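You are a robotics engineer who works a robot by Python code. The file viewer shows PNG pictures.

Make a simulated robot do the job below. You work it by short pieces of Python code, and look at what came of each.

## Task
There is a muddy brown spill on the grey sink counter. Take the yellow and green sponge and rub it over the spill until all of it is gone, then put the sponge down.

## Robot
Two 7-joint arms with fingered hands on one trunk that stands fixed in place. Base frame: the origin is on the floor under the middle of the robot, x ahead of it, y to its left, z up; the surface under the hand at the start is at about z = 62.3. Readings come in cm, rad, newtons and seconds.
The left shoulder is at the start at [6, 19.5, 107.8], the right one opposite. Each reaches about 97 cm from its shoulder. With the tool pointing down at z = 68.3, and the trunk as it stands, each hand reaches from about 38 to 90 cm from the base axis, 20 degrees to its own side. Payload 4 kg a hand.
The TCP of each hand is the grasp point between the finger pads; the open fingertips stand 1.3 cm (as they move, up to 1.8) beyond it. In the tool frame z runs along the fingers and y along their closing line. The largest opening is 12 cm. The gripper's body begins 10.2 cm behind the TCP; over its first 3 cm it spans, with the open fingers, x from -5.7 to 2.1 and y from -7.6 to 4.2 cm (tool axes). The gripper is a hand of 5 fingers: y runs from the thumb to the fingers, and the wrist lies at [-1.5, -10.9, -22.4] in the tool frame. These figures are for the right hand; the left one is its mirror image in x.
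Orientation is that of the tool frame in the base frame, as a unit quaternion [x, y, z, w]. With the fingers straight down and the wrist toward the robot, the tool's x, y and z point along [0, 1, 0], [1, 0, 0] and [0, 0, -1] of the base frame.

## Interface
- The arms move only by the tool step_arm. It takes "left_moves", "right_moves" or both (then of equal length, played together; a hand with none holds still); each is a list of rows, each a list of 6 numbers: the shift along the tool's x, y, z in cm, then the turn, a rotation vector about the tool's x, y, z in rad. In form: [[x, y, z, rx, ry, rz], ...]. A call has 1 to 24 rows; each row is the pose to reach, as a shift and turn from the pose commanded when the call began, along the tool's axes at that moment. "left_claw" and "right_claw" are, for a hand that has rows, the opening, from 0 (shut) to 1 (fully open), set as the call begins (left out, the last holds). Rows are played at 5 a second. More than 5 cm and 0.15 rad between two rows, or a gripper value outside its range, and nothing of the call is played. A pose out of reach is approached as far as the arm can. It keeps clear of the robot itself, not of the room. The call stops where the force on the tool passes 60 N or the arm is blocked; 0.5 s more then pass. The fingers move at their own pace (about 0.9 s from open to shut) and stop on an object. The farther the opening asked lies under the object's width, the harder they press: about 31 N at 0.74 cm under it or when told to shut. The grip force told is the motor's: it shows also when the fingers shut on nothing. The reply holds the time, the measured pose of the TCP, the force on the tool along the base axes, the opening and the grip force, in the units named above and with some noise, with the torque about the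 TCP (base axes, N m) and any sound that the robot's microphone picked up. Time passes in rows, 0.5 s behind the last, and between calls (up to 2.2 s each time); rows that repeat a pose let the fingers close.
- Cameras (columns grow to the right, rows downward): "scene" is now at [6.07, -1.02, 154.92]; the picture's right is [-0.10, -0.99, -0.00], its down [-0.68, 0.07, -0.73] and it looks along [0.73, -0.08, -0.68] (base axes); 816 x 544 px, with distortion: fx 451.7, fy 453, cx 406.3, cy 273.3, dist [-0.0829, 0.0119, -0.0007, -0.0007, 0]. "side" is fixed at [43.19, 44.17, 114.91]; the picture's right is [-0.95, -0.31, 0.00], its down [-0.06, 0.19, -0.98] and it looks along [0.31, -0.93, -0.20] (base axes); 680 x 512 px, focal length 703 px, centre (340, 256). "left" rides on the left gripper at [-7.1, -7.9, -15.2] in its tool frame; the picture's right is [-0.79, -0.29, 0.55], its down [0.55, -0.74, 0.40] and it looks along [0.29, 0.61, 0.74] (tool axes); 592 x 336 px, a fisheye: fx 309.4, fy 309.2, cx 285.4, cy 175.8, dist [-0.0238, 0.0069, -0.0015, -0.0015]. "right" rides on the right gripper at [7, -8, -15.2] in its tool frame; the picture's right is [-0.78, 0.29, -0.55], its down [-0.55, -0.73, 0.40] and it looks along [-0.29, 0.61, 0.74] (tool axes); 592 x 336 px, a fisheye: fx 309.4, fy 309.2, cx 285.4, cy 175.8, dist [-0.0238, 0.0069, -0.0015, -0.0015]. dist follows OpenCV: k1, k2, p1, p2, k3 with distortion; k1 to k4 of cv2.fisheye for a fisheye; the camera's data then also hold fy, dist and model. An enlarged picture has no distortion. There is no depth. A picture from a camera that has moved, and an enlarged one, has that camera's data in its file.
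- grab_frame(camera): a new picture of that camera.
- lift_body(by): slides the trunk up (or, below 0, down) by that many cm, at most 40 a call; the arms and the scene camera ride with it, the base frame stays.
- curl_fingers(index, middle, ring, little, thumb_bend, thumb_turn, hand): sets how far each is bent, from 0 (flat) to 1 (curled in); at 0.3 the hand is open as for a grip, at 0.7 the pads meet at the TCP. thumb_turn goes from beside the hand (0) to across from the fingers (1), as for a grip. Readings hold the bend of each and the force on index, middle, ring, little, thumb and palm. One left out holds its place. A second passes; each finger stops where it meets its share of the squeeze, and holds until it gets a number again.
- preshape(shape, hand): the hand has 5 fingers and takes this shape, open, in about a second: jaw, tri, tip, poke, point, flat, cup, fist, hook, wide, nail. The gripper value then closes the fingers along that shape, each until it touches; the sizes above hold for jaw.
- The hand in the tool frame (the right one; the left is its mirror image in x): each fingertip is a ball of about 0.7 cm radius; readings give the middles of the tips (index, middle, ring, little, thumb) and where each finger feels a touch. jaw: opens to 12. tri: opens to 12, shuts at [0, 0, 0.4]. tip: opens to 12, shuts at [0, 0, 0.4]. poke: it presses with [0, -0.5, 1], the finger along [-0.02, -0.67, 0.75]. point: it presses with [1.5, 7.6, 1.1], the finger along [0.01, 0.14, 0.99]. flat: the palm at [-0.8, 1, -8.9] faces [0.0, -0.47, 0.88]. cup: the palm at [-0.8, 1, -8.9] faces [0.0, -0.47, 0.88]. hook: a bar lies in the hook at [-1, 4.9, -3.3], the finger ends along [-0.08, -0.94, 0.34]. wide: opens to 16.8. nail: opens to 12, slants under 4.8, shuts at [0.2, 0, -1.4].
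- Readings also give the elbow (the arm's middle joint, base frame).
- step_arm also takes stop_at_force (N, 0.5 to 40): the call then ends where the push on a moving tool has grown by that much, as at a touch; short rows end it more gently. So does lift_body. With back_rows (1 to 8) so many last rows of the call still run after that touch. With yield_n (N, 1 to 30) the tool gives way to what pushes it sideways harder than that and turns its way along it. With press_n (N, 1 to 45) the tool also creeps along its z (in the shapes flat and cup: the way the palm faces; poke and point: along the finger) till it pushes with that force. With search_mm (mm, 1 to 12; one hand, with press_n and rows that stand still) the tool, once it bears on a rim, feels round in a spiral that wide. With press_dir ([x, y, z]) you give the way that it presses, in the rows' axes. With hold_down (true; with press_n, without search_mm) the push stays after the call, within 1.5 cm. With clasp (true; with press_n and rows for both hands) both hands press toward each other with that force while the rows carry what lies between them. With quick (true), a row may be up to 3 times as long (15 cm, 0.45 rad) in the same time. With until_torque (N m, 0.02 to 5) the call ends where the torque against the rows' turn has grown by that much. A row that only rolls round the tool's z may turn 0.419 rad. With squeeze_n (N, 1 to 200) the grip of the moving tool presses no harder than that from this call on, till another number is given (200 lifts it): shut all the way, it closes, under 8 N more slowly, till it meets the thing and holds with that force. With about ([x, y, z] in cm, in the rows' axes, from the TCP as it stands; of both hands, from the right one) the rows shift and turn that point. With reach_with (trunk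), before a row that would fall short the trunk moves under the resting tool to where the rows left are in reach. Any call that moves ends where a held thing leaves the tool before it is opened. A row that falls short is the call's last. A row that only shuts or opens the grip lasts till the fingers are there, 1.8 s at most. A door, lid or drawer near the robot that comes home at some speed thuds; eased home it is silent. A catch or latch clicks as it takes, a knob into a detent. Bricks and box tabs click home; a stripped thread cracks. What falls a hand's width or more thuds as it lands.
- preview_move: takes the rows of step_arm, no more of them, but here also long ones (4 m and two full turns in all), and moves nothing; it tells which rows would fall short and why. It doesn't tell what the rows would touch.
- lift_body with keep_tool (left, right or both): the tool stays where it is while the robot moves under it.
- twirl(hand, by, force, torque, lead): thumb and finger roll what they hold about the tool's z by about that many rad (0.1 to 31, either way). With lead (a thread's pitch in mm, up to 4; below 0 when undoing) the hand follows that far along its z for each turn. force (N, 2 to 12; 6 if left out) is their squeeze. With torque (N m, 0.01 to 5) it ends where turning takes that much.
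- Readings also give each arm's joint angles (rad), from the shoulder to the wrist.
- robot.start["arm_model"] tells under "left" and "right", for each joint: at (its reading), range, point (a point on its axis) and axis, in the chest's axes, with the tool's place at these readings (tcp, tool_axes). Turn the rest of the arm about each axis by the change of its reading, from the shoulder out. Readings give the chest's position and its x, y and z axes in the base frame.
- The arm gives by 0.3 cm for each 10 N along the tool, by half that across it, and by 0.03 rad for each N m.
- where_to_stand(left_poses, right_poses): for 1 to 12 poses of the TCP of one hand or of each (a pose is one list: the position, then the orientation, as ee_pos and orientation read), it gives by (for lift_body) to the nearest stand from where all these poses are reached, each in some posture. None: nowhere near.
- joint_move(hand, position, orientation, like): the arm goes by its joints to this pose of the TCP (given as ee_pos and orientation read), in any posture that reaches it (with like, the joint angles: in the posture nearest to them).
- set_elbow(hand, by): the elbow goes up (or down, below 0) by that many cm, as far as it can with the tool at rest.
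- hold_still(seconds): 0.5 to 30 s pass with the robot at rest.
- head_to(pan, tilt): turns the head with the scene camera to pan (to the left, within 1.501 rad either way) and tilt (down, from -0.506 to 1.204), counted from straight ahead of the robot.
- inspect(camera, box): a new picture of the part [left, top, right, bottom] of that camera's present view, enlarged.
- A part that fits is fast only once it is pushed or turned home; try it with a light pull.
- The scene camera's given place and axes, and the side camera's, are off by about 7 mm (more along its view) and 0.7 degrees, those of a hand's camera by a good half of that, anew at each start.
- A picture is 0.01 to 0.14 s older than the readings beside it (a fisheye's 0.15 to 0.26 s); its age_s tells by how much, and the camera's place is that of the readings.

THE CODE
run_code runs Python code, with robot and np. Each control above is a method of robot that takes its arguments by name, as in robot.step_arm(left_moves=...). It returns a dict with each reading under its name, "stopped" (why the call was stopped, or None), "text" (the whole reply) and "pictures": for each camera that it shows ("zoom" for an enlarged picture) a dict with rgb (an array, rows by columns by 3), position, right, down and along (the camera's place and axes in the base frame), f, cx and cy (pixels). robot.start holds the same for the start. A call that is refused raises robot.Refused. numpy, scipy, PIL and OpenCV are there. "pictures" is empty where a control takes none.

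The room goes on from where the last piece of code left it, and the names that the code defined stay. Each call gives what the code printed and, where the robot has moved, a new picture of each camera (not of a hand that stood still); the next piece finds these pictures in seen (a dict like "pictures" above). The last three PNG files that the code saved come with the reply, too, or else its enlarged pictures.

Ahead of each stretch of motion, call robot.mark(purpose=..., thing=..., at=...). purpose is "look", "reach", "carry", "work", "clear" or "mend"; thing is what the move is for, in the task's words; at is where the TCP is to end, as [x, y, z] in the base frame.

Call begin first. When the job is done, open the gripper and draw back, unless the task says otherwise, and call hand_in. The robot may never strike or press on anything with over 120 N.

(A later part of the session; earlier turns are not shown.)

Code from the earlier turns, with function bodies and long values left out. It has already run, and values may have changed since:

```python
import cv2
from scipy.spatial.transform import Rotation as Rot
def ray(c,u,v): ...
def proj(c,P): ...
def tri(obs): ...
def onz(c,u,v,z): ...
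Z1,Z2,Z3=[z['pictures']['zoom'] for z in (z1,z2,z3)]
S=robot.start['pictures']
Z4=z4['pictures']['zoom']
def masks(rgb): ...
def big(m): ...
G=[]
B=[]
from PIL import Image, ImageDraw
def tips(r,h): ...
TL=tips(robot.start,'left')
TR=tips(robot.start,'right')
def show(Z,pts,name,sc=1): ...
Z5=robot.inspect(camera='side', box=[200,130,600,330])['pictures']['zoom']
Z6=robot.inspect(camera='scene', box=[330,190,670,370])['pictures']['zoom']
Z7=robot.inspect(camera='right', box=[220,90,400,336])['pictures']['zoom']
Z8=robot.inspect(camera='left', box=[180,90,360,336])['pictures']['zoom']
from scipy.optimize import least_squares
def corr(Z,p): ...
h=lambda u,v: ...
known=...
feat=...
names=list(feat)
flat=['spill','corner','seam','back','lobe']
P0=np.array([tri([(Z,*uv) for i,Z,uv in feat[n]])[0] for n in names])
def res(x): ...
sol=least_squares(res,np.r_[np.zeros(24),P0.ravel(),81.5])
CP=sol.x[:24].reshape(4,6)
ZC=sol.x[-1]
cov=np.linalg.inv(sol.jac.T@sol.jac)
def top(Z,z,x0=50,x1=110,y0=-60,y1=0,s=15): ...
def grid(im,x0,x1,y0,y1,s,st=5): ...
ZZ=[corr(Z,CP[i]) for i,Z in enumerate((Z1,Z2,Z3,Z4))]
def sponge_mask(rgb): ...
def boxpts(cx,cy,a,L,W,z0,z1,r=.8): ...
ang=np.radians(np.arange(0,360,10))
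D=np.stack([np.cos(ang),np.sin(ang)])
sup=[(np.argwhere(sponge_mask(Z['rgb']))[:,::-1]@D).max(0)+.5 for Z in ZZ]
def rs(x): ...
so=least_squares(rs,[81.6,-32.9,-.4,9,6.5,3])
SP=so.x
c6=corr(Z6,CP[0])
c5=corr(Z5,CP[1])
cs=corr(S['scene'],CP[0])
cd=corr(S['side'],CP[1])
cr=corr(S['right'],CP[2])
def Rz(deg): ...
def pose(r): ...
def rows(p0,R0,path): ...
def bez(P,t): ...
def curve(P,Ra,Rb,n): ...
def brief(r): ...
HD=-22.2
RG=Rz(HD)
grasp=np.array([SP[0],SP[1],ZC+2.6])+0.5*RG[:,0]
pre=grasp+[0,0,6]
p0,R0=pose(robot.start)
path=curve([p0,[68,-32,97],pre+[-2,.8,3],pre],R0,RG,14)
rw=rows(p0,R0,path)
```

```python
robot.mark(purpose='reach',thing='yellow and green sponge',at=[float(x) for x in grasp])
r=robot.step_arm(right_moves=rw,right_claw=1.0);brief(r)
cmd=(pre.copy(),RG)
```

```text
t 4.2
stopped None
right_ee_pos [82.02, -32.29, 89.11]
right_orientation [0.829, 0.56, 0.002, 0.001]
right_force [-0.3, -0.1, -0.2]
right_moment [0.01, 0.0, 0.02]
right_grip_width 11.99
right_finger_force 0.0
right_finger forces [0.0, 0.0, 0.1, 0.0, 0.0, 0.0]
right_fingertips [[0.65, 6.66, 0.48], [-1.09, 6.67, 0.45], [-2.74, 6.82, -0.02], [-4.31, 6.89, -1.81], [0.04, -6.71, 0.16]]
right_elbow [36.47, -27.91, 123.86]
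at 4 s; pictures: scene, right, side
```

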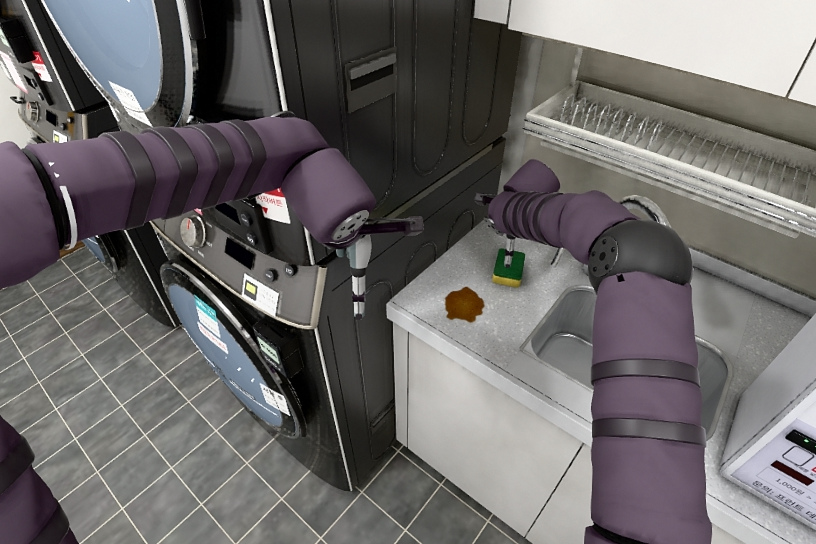

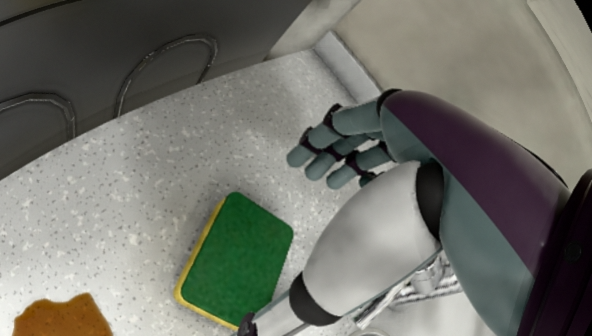

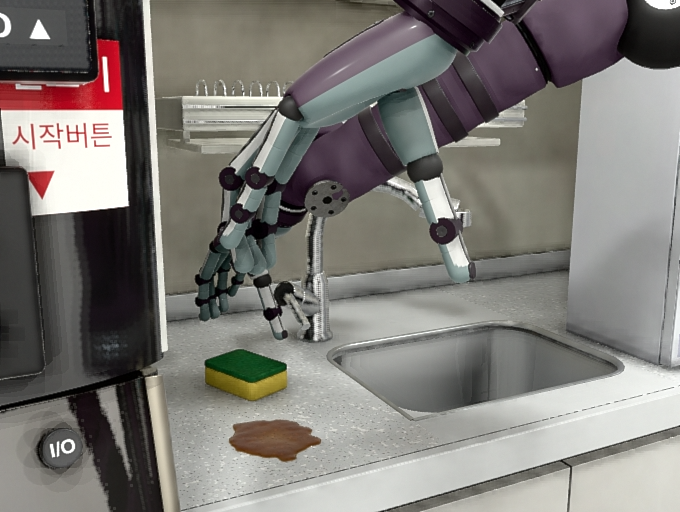

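```python
Rs=pose(robot.start)[1]
def corr_r(Z,r):
    Rn=pose(r)[1];M=Rn@Rs.T
    return corr(Z,np.r_[M@CP[2,:3],M@CP[2,3:]])
Za=corr_r(robot.inspect(camera='right',box=[140,130,360,336])['pictures']['zoom'],r)
Zb=corr(robot.inspect(camera='side',box=[170,270,330,410])['pictures']['zoom'],CP[1])
bp=boxpts(*SP[:5],ZC,ZC+SP[5])[3::7]
T=tips(r,'right');Tg=T+(grasp-pose(r)[0])
show(Za,np.vstack([bp,T,Tg]),'a.png',2);show(Zb,np.vstack([bp,T,Tg]),'b.png',2)
```

```text
at 4 s; pictures: a.png, b.png
```

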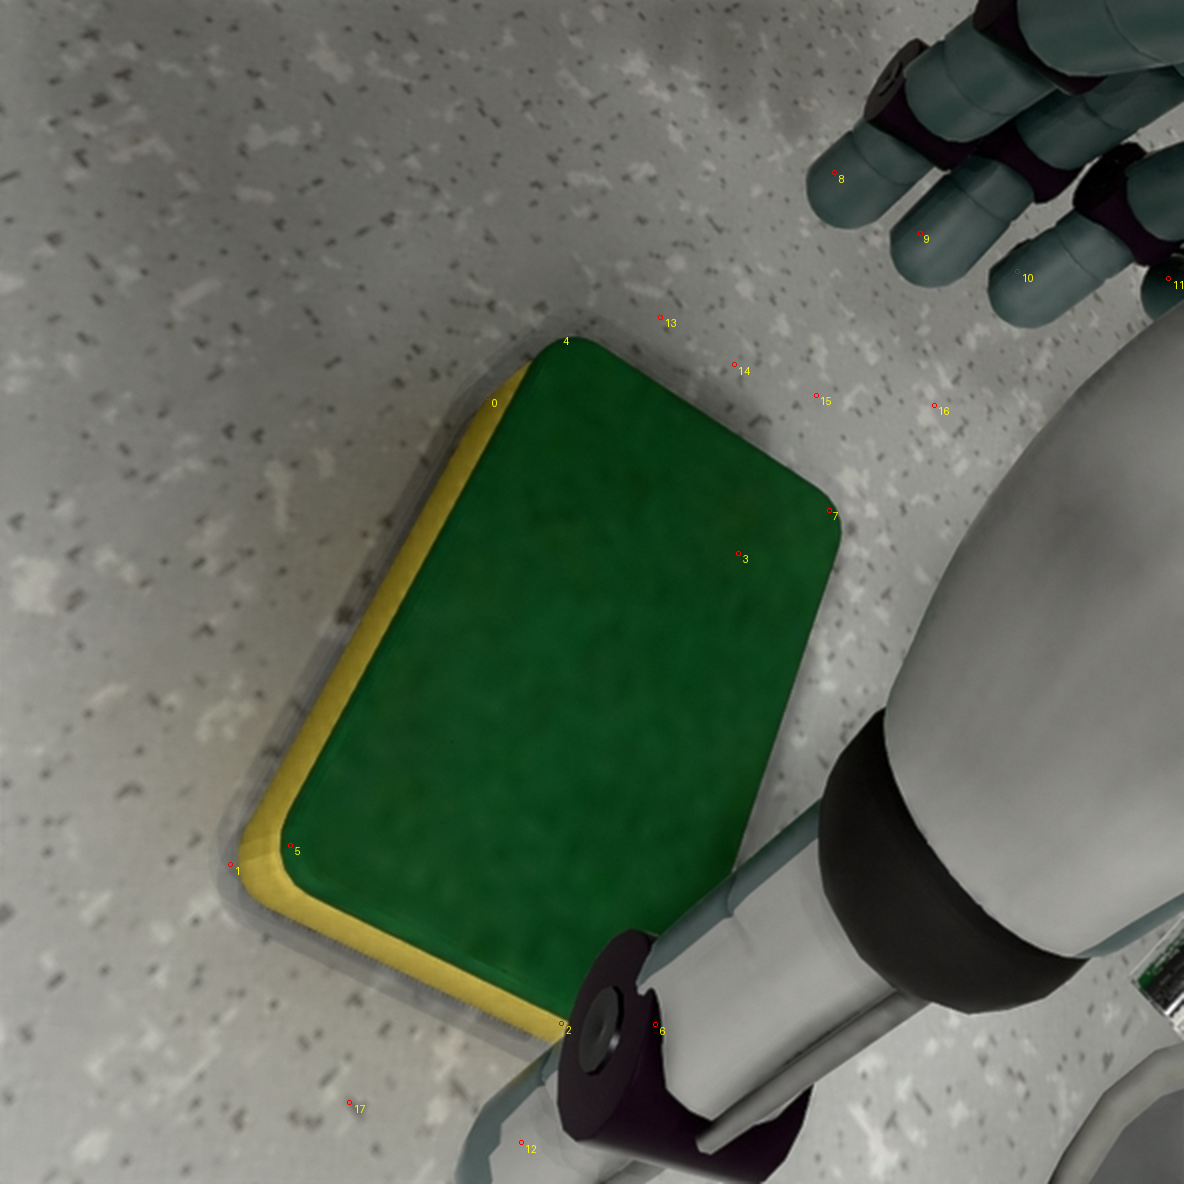

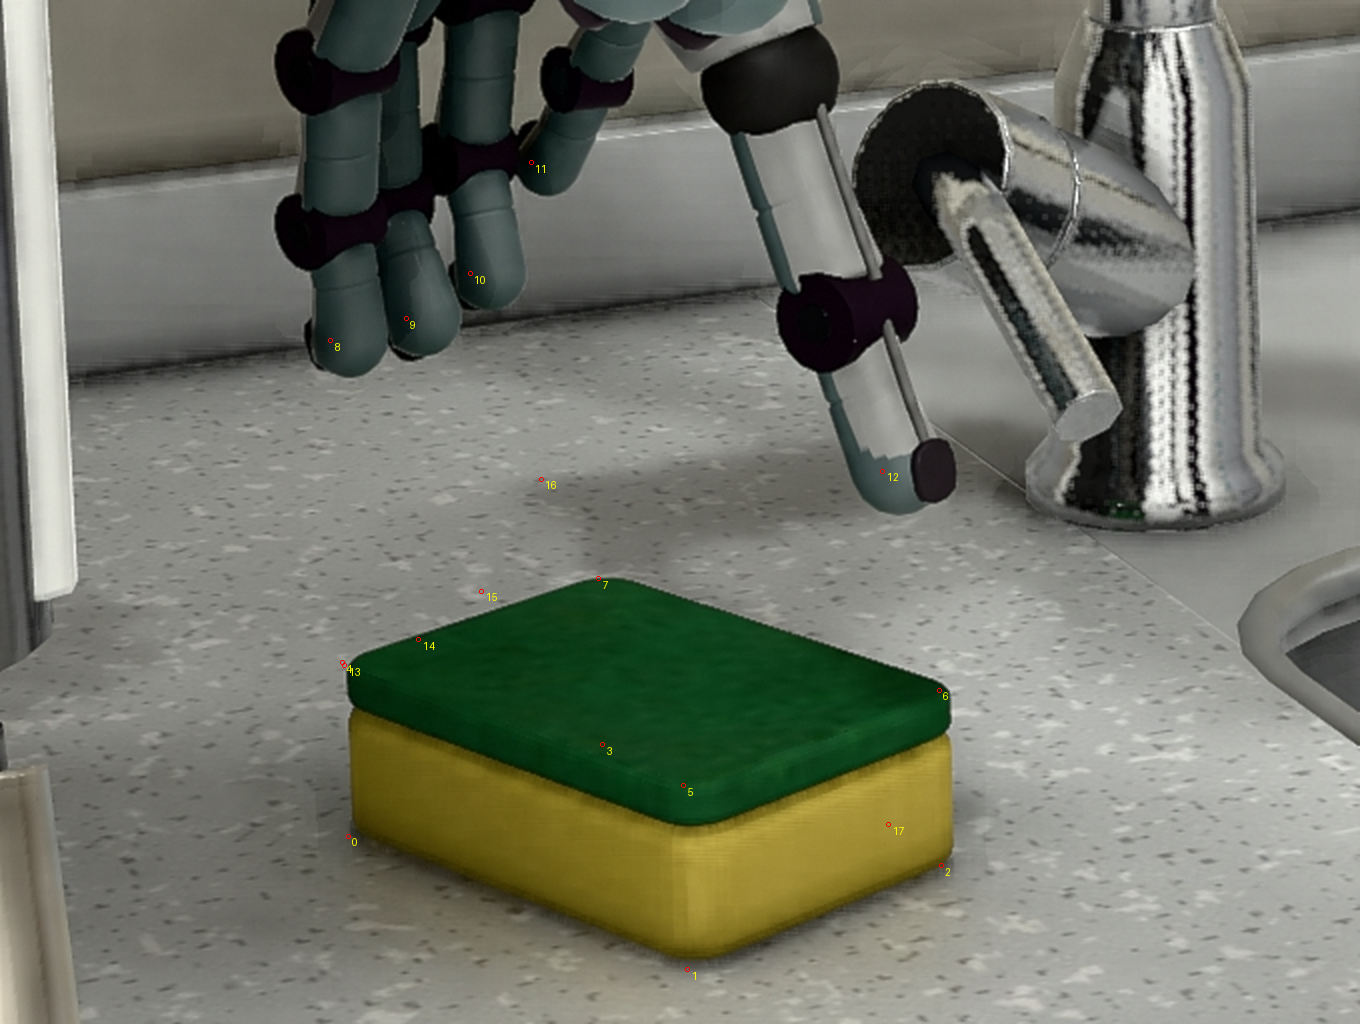

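```python
grasp=grasp+0.15*RG[:,1]+[0,0,-0.15]
r=robot.step_arm(right_moves=rows(*cmd,curve([cmd[0],grasp],RG,RG,6)));brief(r)
cmd=(grasp.copy(),RG)
if r['stopped'] is None and abs(r['right_force'][2])<3:
    r=robot.step_arm(right_moves=[[0]*6],right_claw=0.0,squeeze_n=20);print(r['text'])
```

```text
t 5.9
stopped None
right_ee_pos [82.16, -32.62, 82.76]
right_orientation [0.829, 0.56, 0.002, 0.001]
right_force [0.7, -0.1, -0.9]
right_moment [0.0, -0.01, -0.01]
right_grip_width 11.99
right_finger_force 0.1
right_finger forces [0.0, 0.1, 0.0, 0.0, 0.1, 0.0]
right_fingertips [[0.65, 6.66, 0.48], [-1.09, 6.67, 0.45], [-2.74, 6.82, -0.02], [-4.31, 6.89, -1.81], [0.04, -6.71, 0.16]]
right_elbow [37.94, -26.76, 120.65]
t: 7.5
left_ee_pos: [56.49, 1.72, 105.52]
left_orientation: [0.706, 0.708, 0.0, 0.0]
left_force: [-0.1, -0.7, -1.0]
left_mean force: [0.14, 0.22, -0.15]
left_moment: [-0.01, 0.0, 0.02]
left_grip_width: 11.97
left_finger_force: 0.0
left_shape: jaw
left_bend: [0.3, 0.3, 0.3, 0.3, 0.3, 0.97]
left_finger forces: [0.0, 0.0, 0.1, 0.0, 0.0, 0.1]
left_fingertips: [[-0.66, 6.64, 0.59], [1.08, 6.65, 0.47], [2.78, 6.82, 0.05], [4.32, 6.94, -1.78], [0.01, -6.81, 0.21]]
left_joint angles: [0.014, 0.393, 0.557, 1.738, 2.058, -0.866, -2.136]
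left_elbow: [22.74, 28.44, 137.84]
right_ee_pos: [82.19, -32.62, 82.81]
right_orientation: [0.829, 0.56, 0.002, 0.001]
right_force: [0.8, -0.9, -0.1]
right_mean force: [-0.02, -0.08, -0.1]
right_moment: [-0.02, 0.0, -0.01]
right_grip_width: 8.06
right_finger_force: 0.1
right_shape: jaw
right_bend: [0.43, 0.44, 0.45, 0.48, 0.43, 0.99]
right_finger forces: [0.0, 0.1, 0.0, 0.1, 0.1, 0.0]
right_fingertips: [[0.61, 4.65, 0.62], [-1.01, 4.58, 0.51], [-2.69, 4.61, -0.04], [-4.37, 4.33, -1.51], [-0.05, -4.92, 0.43]]
right_joint angles: [0.072, 1.033, -0.089, 1.19, -1.1, 0.419, 1.101]
right_elbow: [37.94, -26.76, 120.65]
right joints allow a turn about the tool's z of: [0.873, -1.047]
trunk travel left (down, up): [-50.0, 9.0]
chest position: [0.29, -0.08, 107.76]
chest axes: [[1.0, 0.0, -0.0026], [0.0, 1.0, 0.0004], [0.0026, -0.0004, 1.0]]
head pan, tilt: [-0.105, 0.752]
at 7 s; pictures: scene, right, side
```

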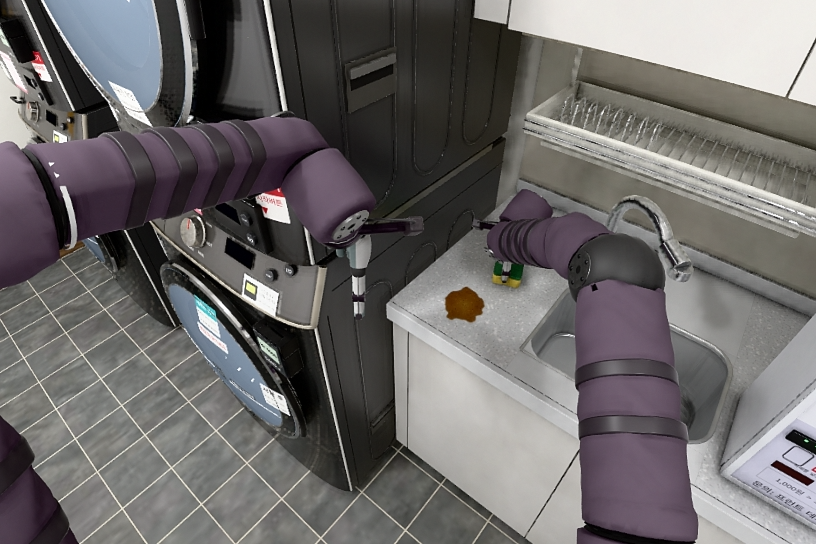

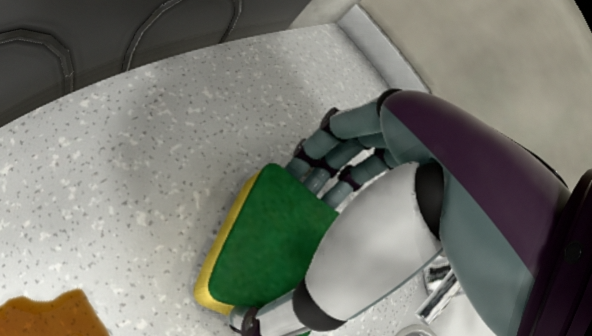

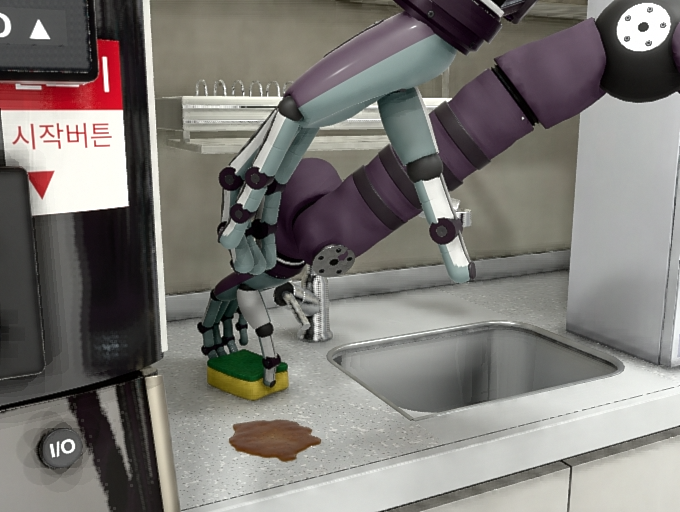

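```python
Za=corr_r(robot.inspect(camera='right',box=[160,130,380,336])['pictures']['zoom'],r)
zb=robot.inspect(camera='side',box=[180,300,320,420]);Zb=corr(zb['pictures']['zoom'],CP[1])
T=tips(r,'right')
show(Za,np.vstack([bp,T]),'a.png',2);show(Zb,np.vstack([bp,T]),'b.png',2)
print(zb.keys(), zb['text'])
```

```text
dict_keys(['stopped', 'text', '4.27 times; it has an f, cx and cy of its own', 'pictures']) 4.27 times; it has an f, cx and cy of its own
at 8 s; pictures: a.png, b.png
```

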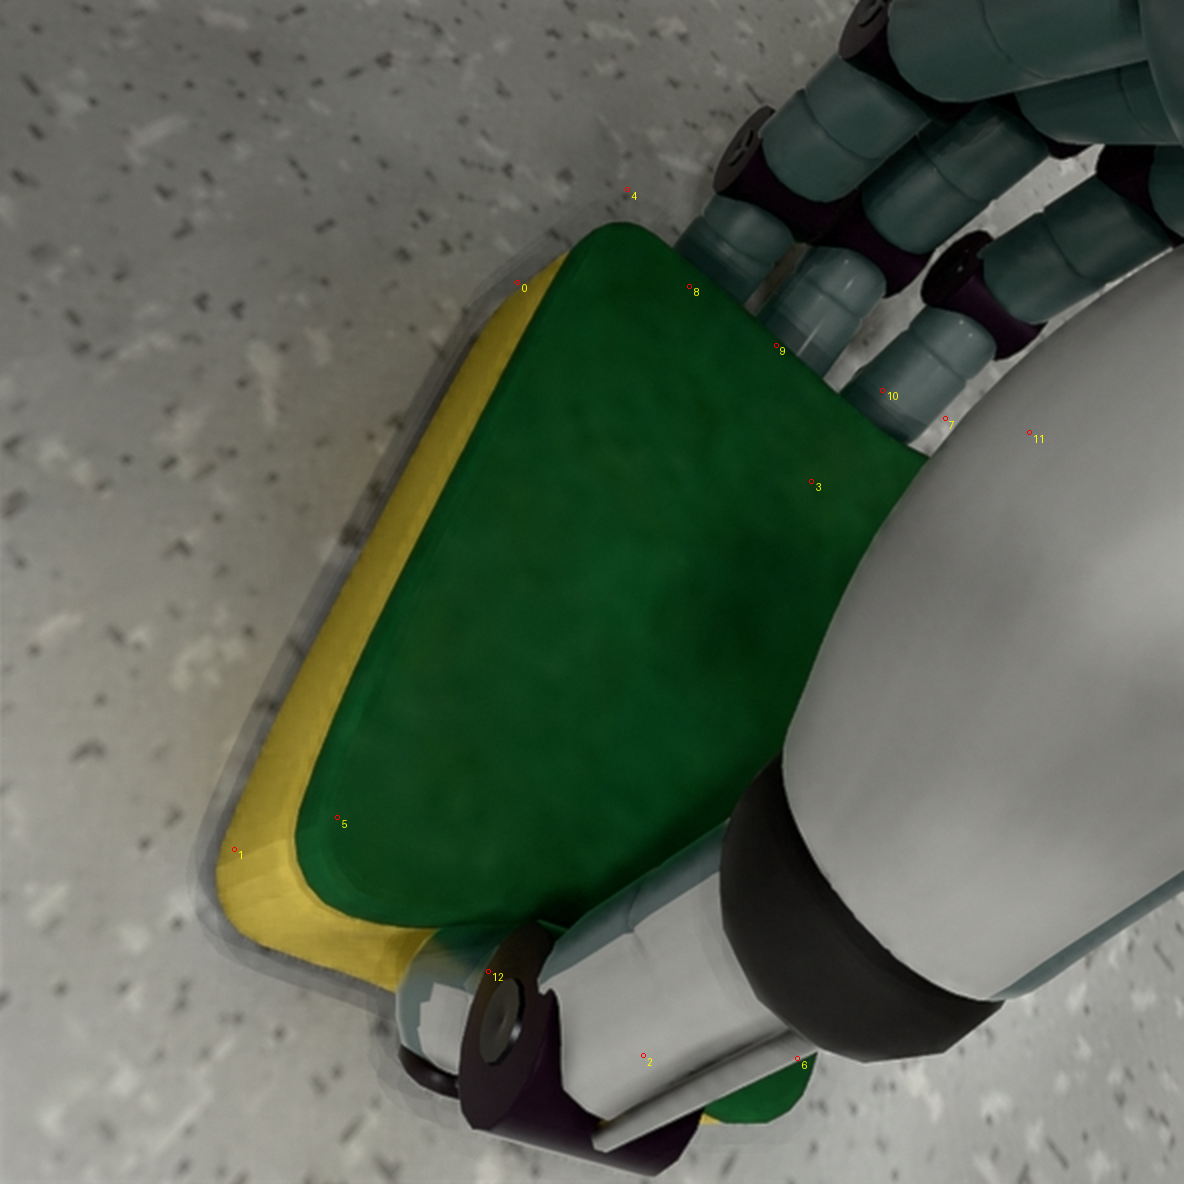

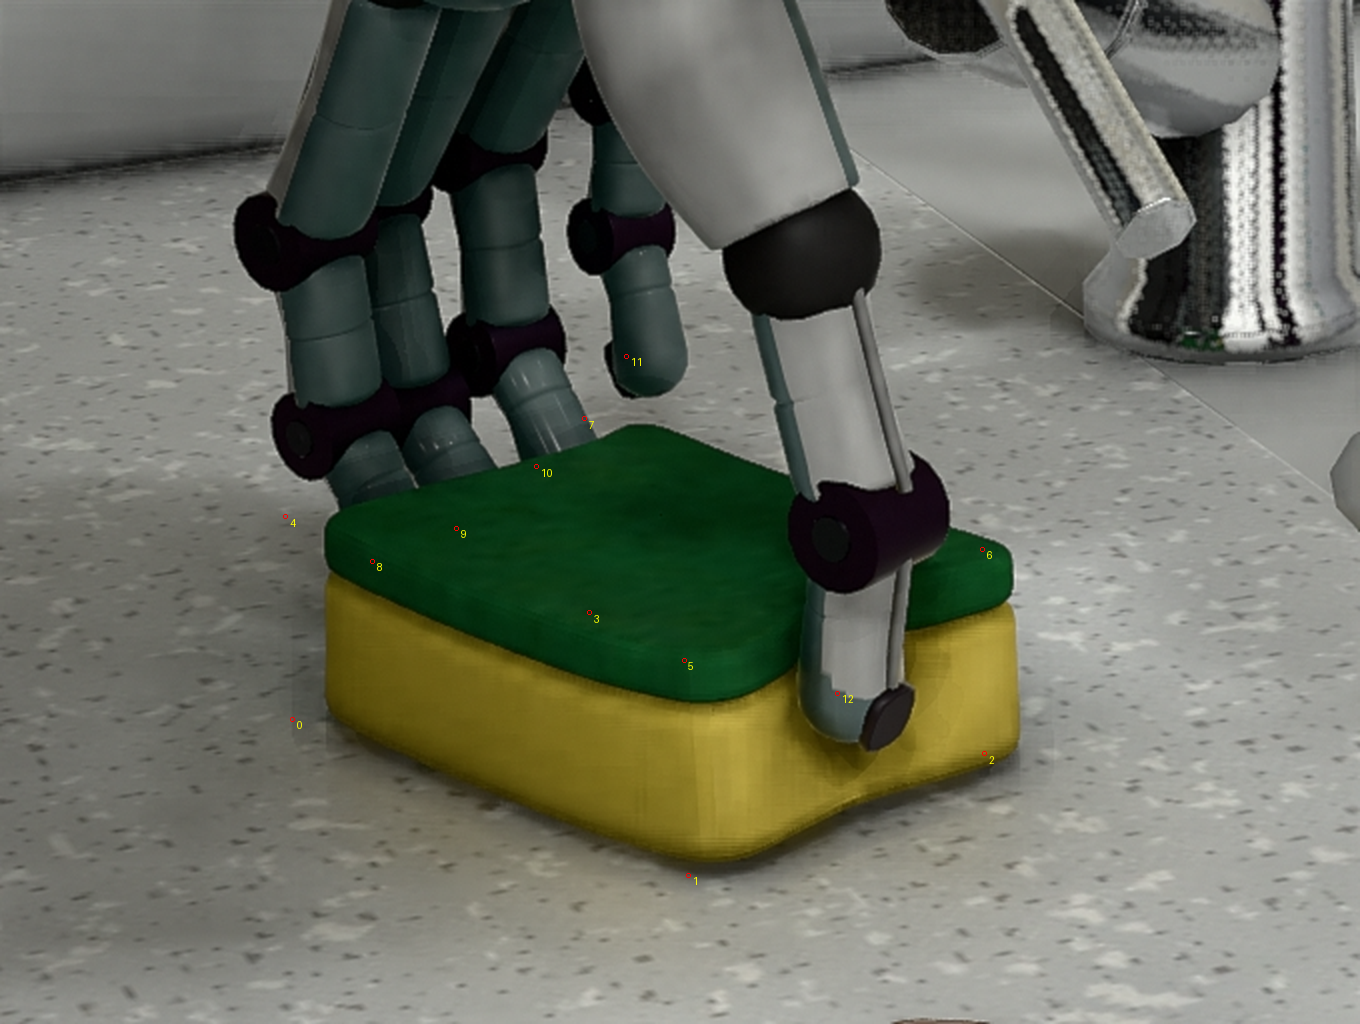

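```python
b=big(masks(ZZ[0]['rgb'])[1])[0];SPILL=np.array([onz(ZZ[0],u,v,ZC) for v,u in np.argwhere(b)[::10]])
ex,ey=RG[:,0],RG[:,1]
a_=SPILL@ex;b_=SPILL@ey;print(a_.min(),a_.max(),b_.min(),b_.max())
C=ex*(a_.min()+a_.max())/2+ey*(b_.min()+b_.max())/2;print(C)
# TCP over the spill's middle (sponge's middle lies 0.5 cm to the tool's -x)
C0=C+0.5*ex
start=C0-5.0*ex+2.0*ey;start[2]=grasp[2]+1.5
print(start)
robot.mark(purpose='carry',thing='yellow and green sponge',at=[float(x) for x in start])
path=curve([cmd[0],cmd[0]+[0,0,4.5],start+[0,0,3],start],RG,RG,9)
r=robot.step_arm(right_moves=rows(*cmd,path));brief(r);cmd=(start.copy(),RG)
```

```text
4.084326551475734 12.994471154333343 69.91945448352281 80.71118381302979
[ 72.96 -20.55   0.  ]
[ 73.11 -25.47  84.25]
t 10.2
stopped None
right_ee_pos [73.15, -25.32, 84.16]
right_orientation [0.831, 0.556, 0.0, -0.001]
right_force [-0.2, 0.0, 0.9]
right_moment [0.0, 0.01, -0.02]
right_grip_width 6.79
right_finger_force 0.1
right_finger forces [0.0, 0.1, 0.1, 0.0, 0.1, 0.1]
right_fingertips [[0.55, 4.59, 0.56], [-1.22, 1.99, 0.58], [-2.86, 1.33, 0.12], [-4.31, 0.32, -1.55], [0.17, -5.36, 0.28]]
right_elbow [33.93, -19.76, 129.98]
at 10 s; pictures: scene, right, side
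```

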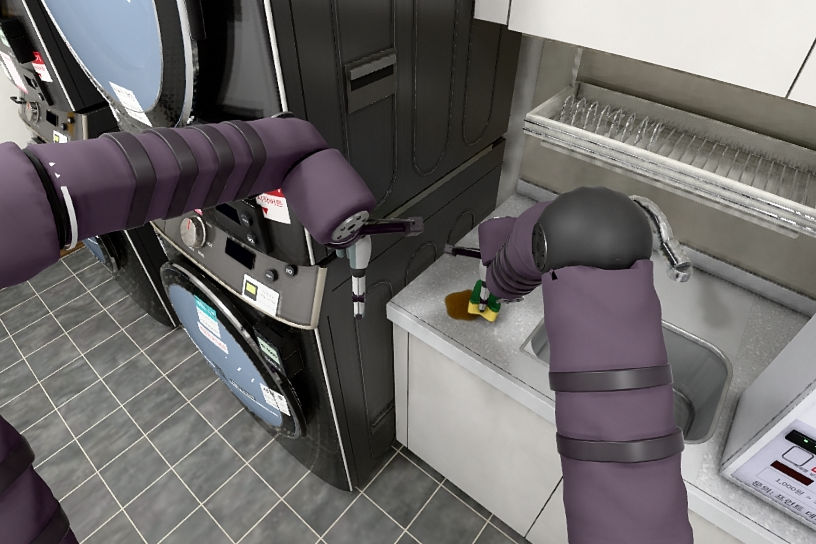

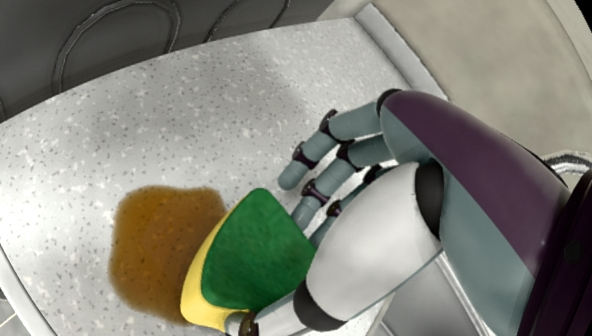

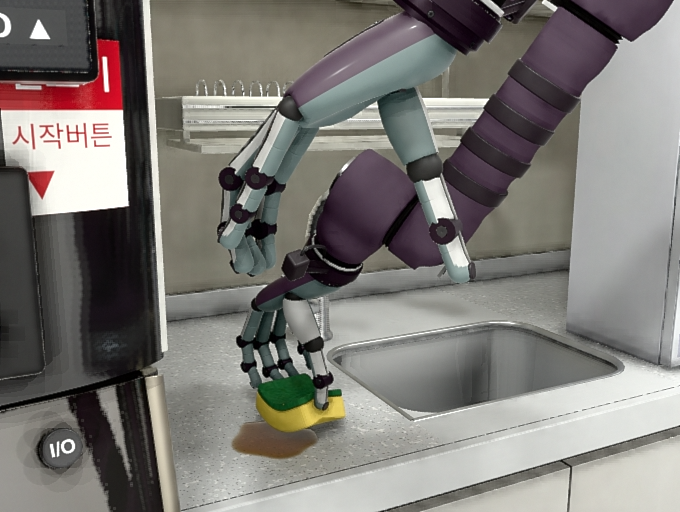

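```python
print(r['text'])
Za=corr_r(robot.inspect(camera='right',box=[100,130,380,336])['pictures']['zoom'],r)
Zb=corr(robot.inspect(camera='side',box=[215,340,375,470])['pictures']['zoom'],CP[1])
Zc=corr(robot.inspect(camera='left',box=[420,10,550,150])['pictures']['zoom'],CP[3])
T=tips(r,'right')
show(Za,T,'a.png',2);show(Zb,T,'b.png',2);show(Zc,T,'c.png',2)
```

```text
t: 10.2
left_ee_pos: [56.49, 1.74, 105.52]
left_orientation: [0.706, 0.708, 0.0, 0.0]
left_force: [0.0, 0.2, -0.2]
left_moment: [-0.02, -0.01, 0.03]
left_grip_width: 11.97
left_finger_force: 0.1
left_shape: jaw
left_bend: [0.3, 0.3, 0.3, 0.3, 0.3, 0.97]
left_finger forces: [0.1, 0.0, 0.1, 0.0, 0.0, 0.0]
left_fingertips: [[-0.66, 6.64, 0.59], [1.08, 6.65, 0.47], [2.78, 6.82, 0.05], [4.32, 6.94, -1.78], [0.01, -6.81, 0.21]]
left_joint angles: [0.014, 0.394, 0.555, 1.738, 2.056, -0.866, -2.136]
left_elbow: [22.43, 28.36, 137.64]
right_ee_pos: [73.15, -25.32, 84.16]
right_orientation: [0.831, 0.556, 0.0, -0.001]
right_force: [-0.2, 0.0, 0.9]
right_moment: [0.0, 0.01, -0.02]
right_grip_width: 6.79
right_finger_force: 0.1
right_shape: jaw
right_bend: [0.44, 0.61, 0.66, 0.72, 0.42, 0.99]
right_finger forces: [0.0, 0.1, 0.1, 0.0, 0.1, 0.1]
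right_fingertips: [[0.55, 4.59, 0.56], [-1.22, 1.99, 0.58], [-2.86, 1.33, 0.12], [-4.31, 0.32, -1.55], [0.17, -5.36, 0.28]]
right_joint angles: [-0.33, 0.852, -0.557, 1.74, -1.581, 0.15, 1.888]
right_elbow: [33.93, -19.76, 129.98]
right joints allow a turn about the tool's z of: [1.745, -1.92]
trunk travel left (down, up): [-50.0, 9.0]
chest position: [0.12, -0.04, 107.85]
chest axes: [[1.0, 0.0, -0.0024], [0.0, 1.0, 0.0001], [0.0024, -0.0001, 1.0]]
head pan, tilt: [-0.105, 0.752]
at 12 s; pictures: a.png, b.png, c.png
```

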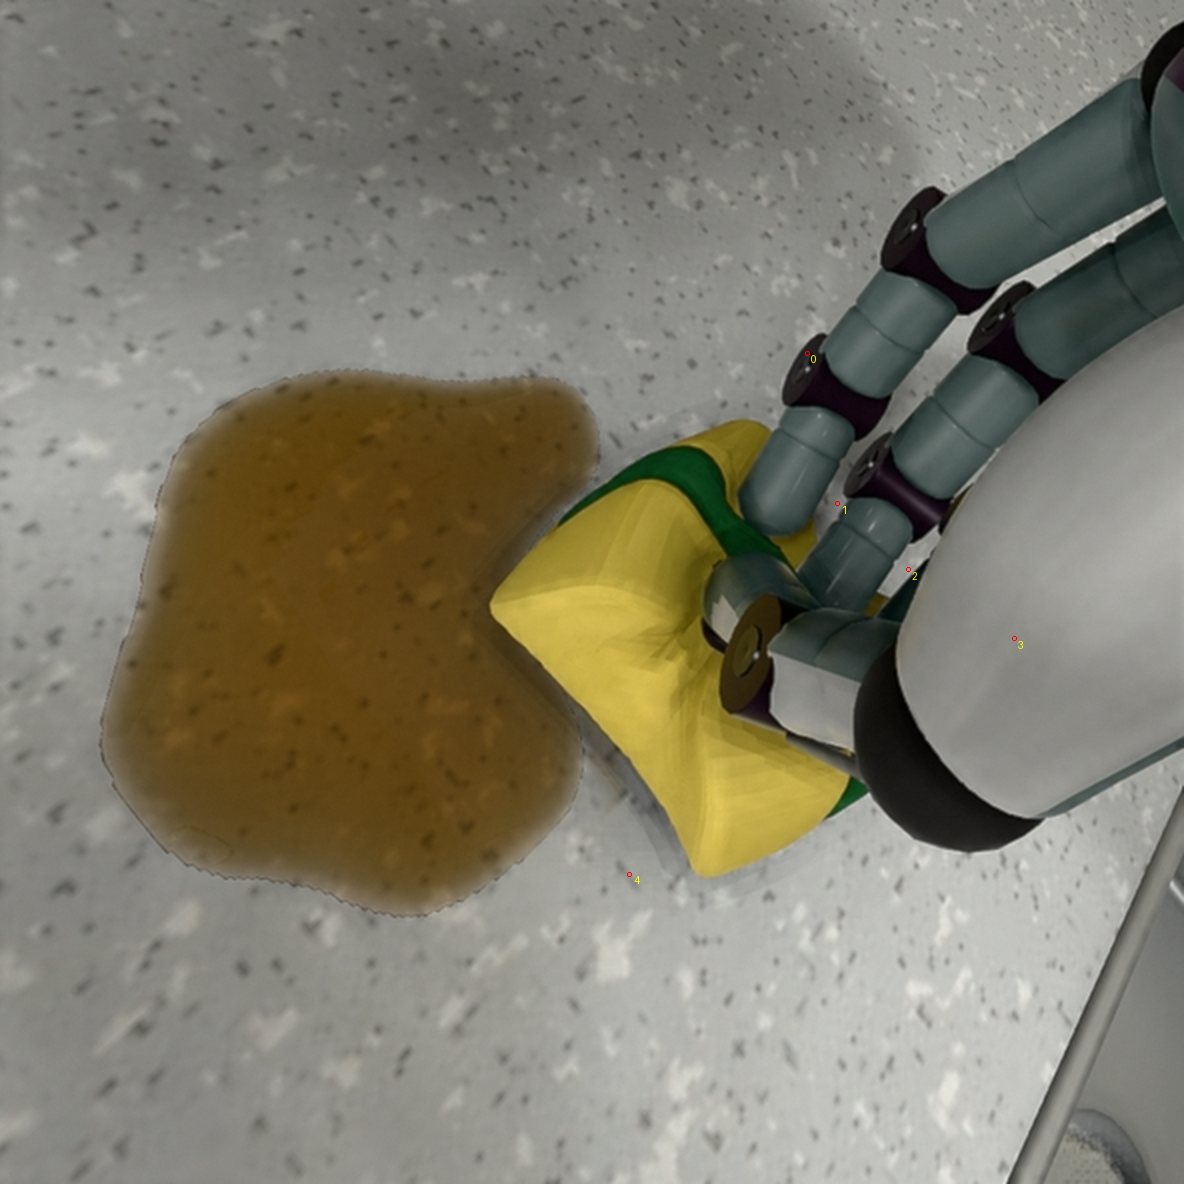

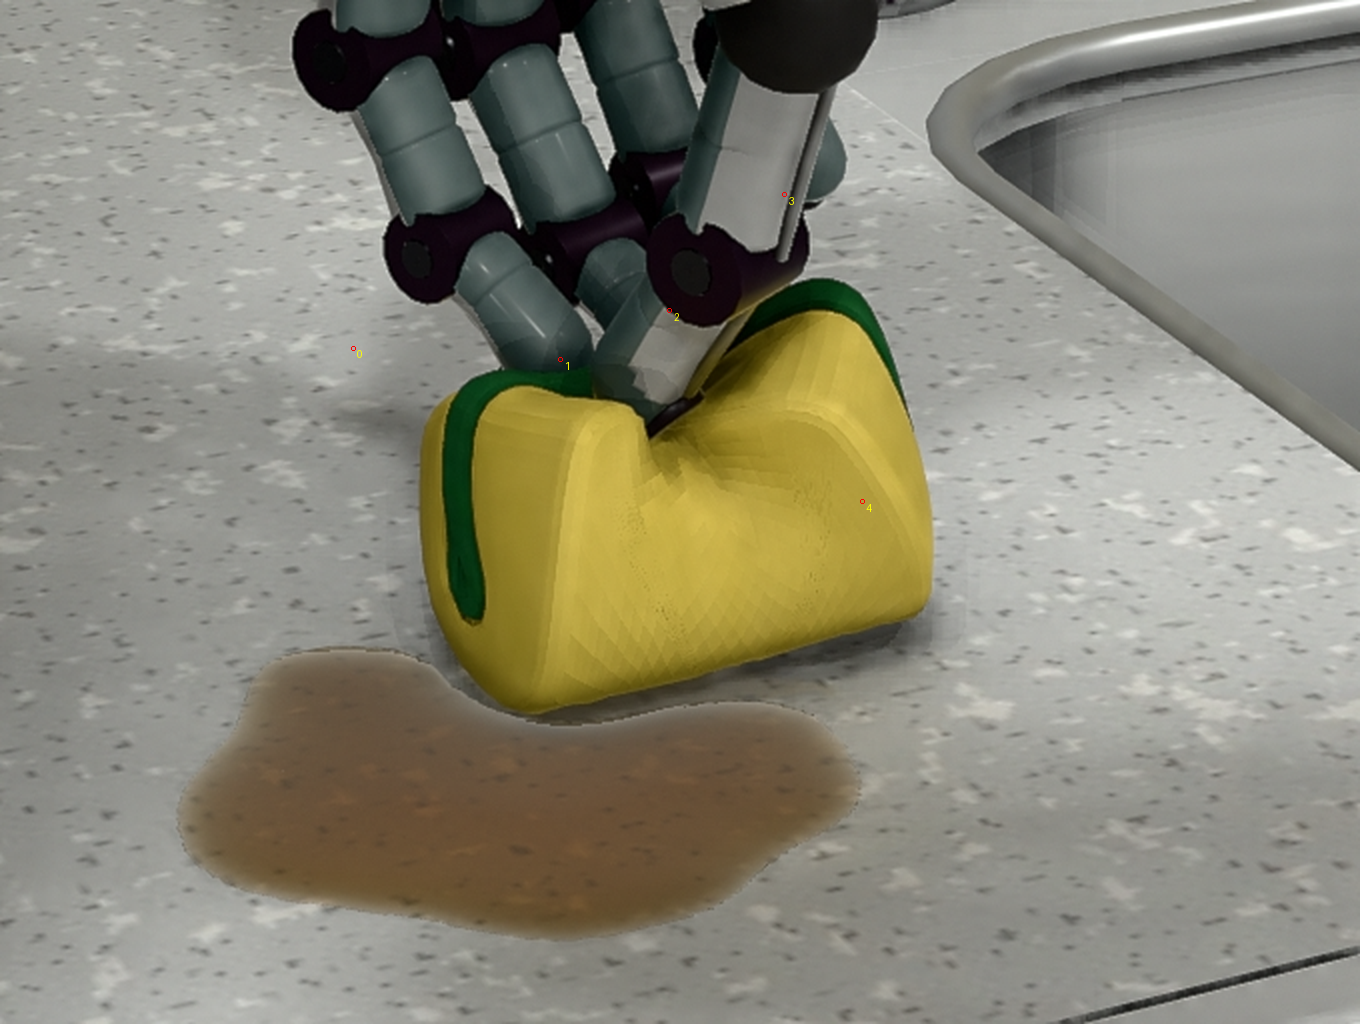

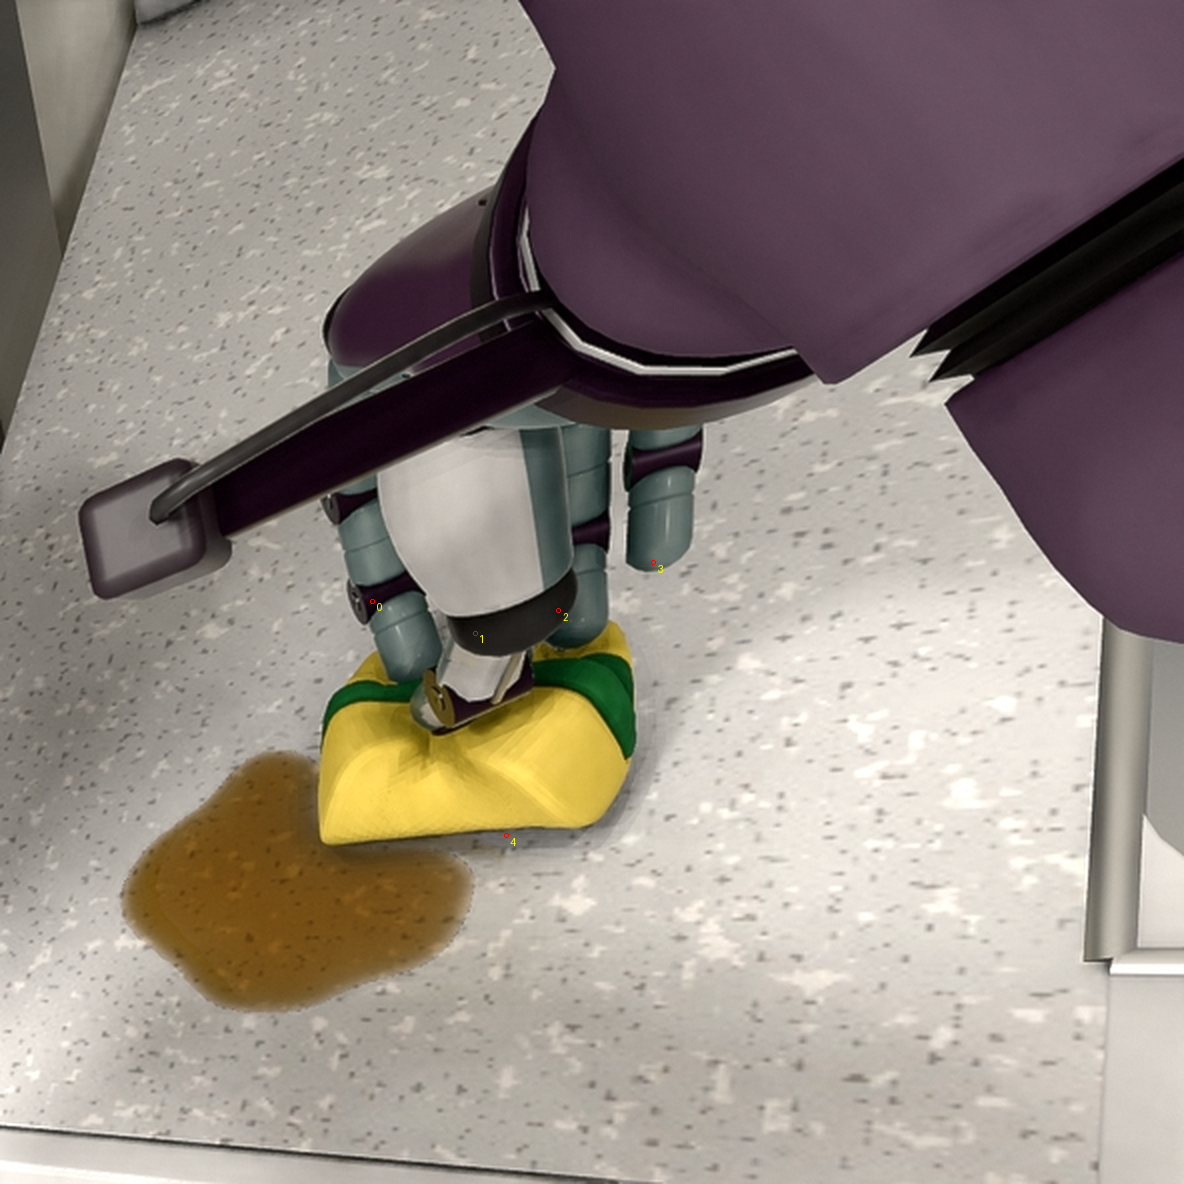

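```python
print(onz(Zb,*h(530,712),ZC),onz(Zb,*h(925,612),ZC))
tgt=cmd[0].copy();tgt[2]=82.8
robot.mark(purpose='mend',thing='yellow and green sponge',at=[float(x) for x in tgt])
r=robot.step_arm(right_moves=rows(*cmd,curve([cmd[0],tgt],RG,RG,5)),right_claw=0.65);brief(r);cmd=(tgt.copy(),RG)
def look(r,bs=[200,350,380,480]):
    global Za,Zb,Zc
    Za=corr_r(robot.inspect(camera='right',box=[100,130,380,336])['pictures']['zoom'],r)
    Zb=corr(robot.inspect(camera='side',box=bs)['pictures']['zoom'],CP[1])
    Zc=corr(robot.inspect(camera='left',box=[410,20,550,160])['pictures']['zoom'],CP[3])
look(r)
```

```text
[ 73.04 -22.53  80.3 ] [ 68.87 -27.46  80.3 ]
t 13.7
stopped None
right_ee_pos [73.16, -25.3, 83.14]
right_orientation [0.83, 0.558, 0.0, -0.001]
right_force [-0.9, -0.5, 5.5]
right_moment [-0.04, 0.07, -0.01]
right_grip_width 6.55
right_finger_force 5.0
right_finger forces [0.0, 0.0, 0.1, 0.1, 0.1, 0.1]
right_fingertips [[0.65, 3.8, 0.39], [-1.11, 4.05, 0.35], [-2.72, 4.07, 0.0], [-4.28, 4.05, -1.55], [0.05, -3.4, 0.38]]
right_elbow [34.46, -20.6, 129.13]
at 14 s; pictures: scene, right, side, 027_zoom.png, 028_zoom.png, 029_zoom.png
```

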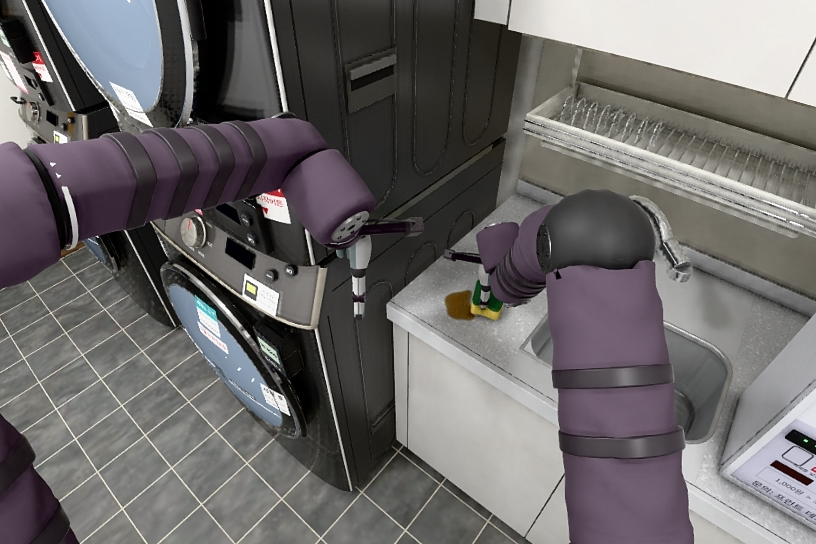

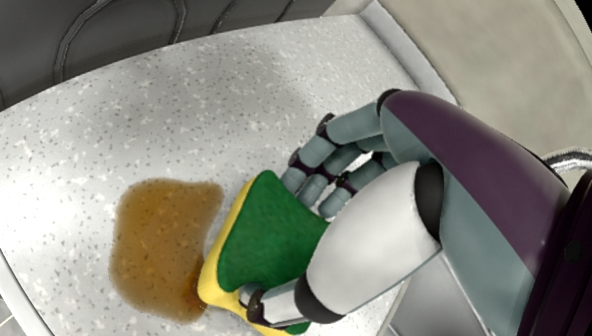

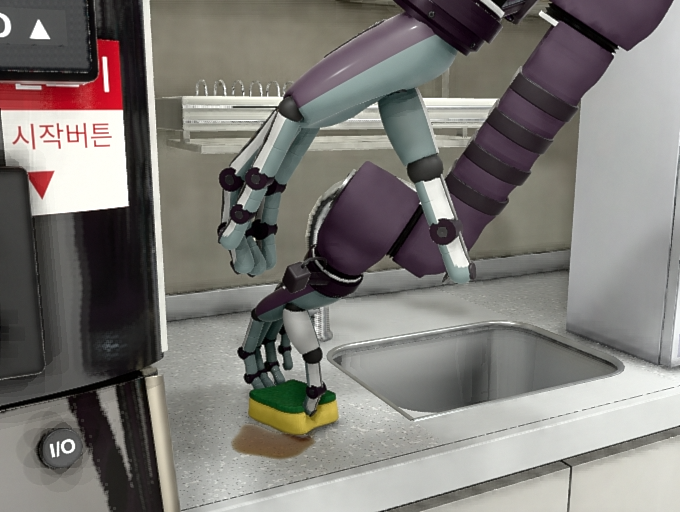

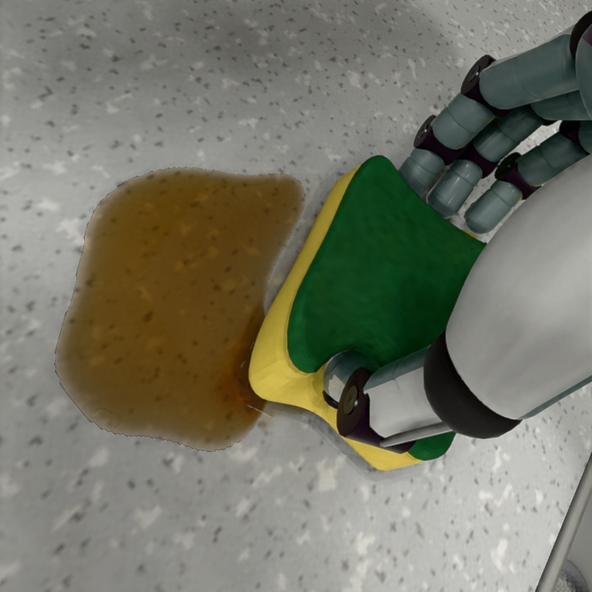

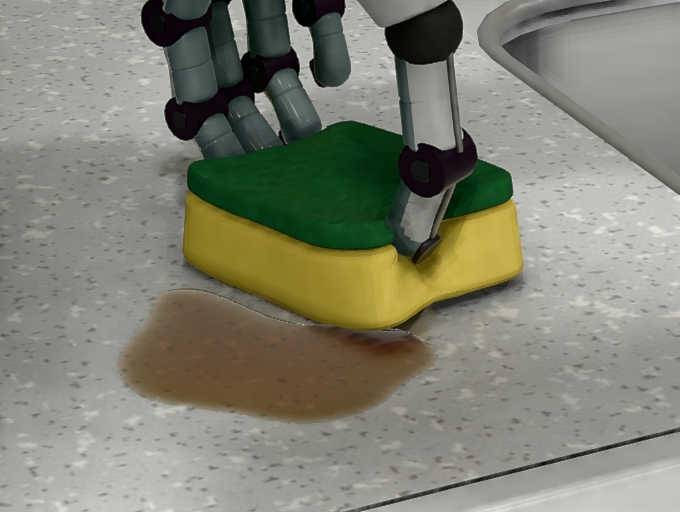

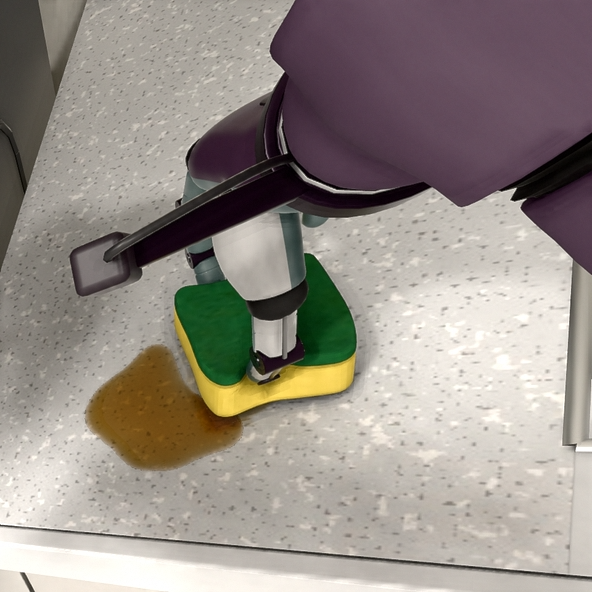

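```python
def tops(Zs,name='a.png'):
    ims=[np.array(grid(top(Z,ZC,55,90,-35,0,16)[0],55,90,-35,0,16)) for Z in Zs]
    Image.fromarray(np.hstack(ims)).save(name)
tops([Za,Zc,Zb])
print(r['text'])
```

```text
t: 13.7
left_ee_pos: [56.46, 1.75, 105.49]
left_orientation: [0.706, 0.708, 0.0, 0.0]
left_force: [0.5, -0.2, 0.3]
left_moment: [0.0, 0.04, 0.01]
left_grip_width: 11.97
left_finger_force: 0.0
left_shape: jaw
left_bend: [0.3, 0.3, 0.3, 0.3, 0.3, 0.97]
left_finger forces: [0.0, 0.1, 0.0, 0.0, 0.0, 0.0]
left_fingertips: [[-0.66, 6.64, 0.59], [1.08, 6.65, 0.47], [2.78, 6.82, 0.05], [4.32, 6.94, -1.78], [0.01, -6.81, 0.21]]
left_joint angles: [0.014, 0.396, 0.555, 1.738, 2.056, -0.864, -2.135]
left_elbow: [22.82, 28.41, 138.13]
right_ee_pos: [73.16, -25.3, 83.14]
right_orientation: [0.83, 0.558, 0.0, -0.001]
right_force: [-0.9, -0.5, 5.5]
right_moment: [-0.04, 0.07, -0.01]
right_grip_width: 6.55
right_finger_force: 5.0
right_shape: jaw
right_bend: [0.5, 0.48, 0.49, 0.5, 0.48, 1.0]
right_finger forces: [0.0, 0.0, 0.1, 0.1, 0.1, 0.1]
right_fingertips: [[0.65, 3.8, 0.39], [-1.11, 4.05, 0.35], [-2.72, 4.07, 0.0], [-4.28, 4.05, -1.55], [0.05, -3.4, 0.38]]
right_joint angles: [-0.295, 0.862, -0.543, 1.737, -1.744, 0.145, 2.032]
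right_elbow: [34.46, -20.6, 129.13]
right joints allow a turn about the tool's z of: [0.0, -2.094]
trunk travel left (down, up): [-50.0, 9.0]
chest position: [0.07, -0.02, 107.85]
chest axes: [[1.0, 0.0, -0.0019], [0.0, 1.0, 0.0], [0.0019, 0.0, 1.0]]
head pan, tilt: [-0.105, 0.752]
at 14 s; pictures: a.png
```

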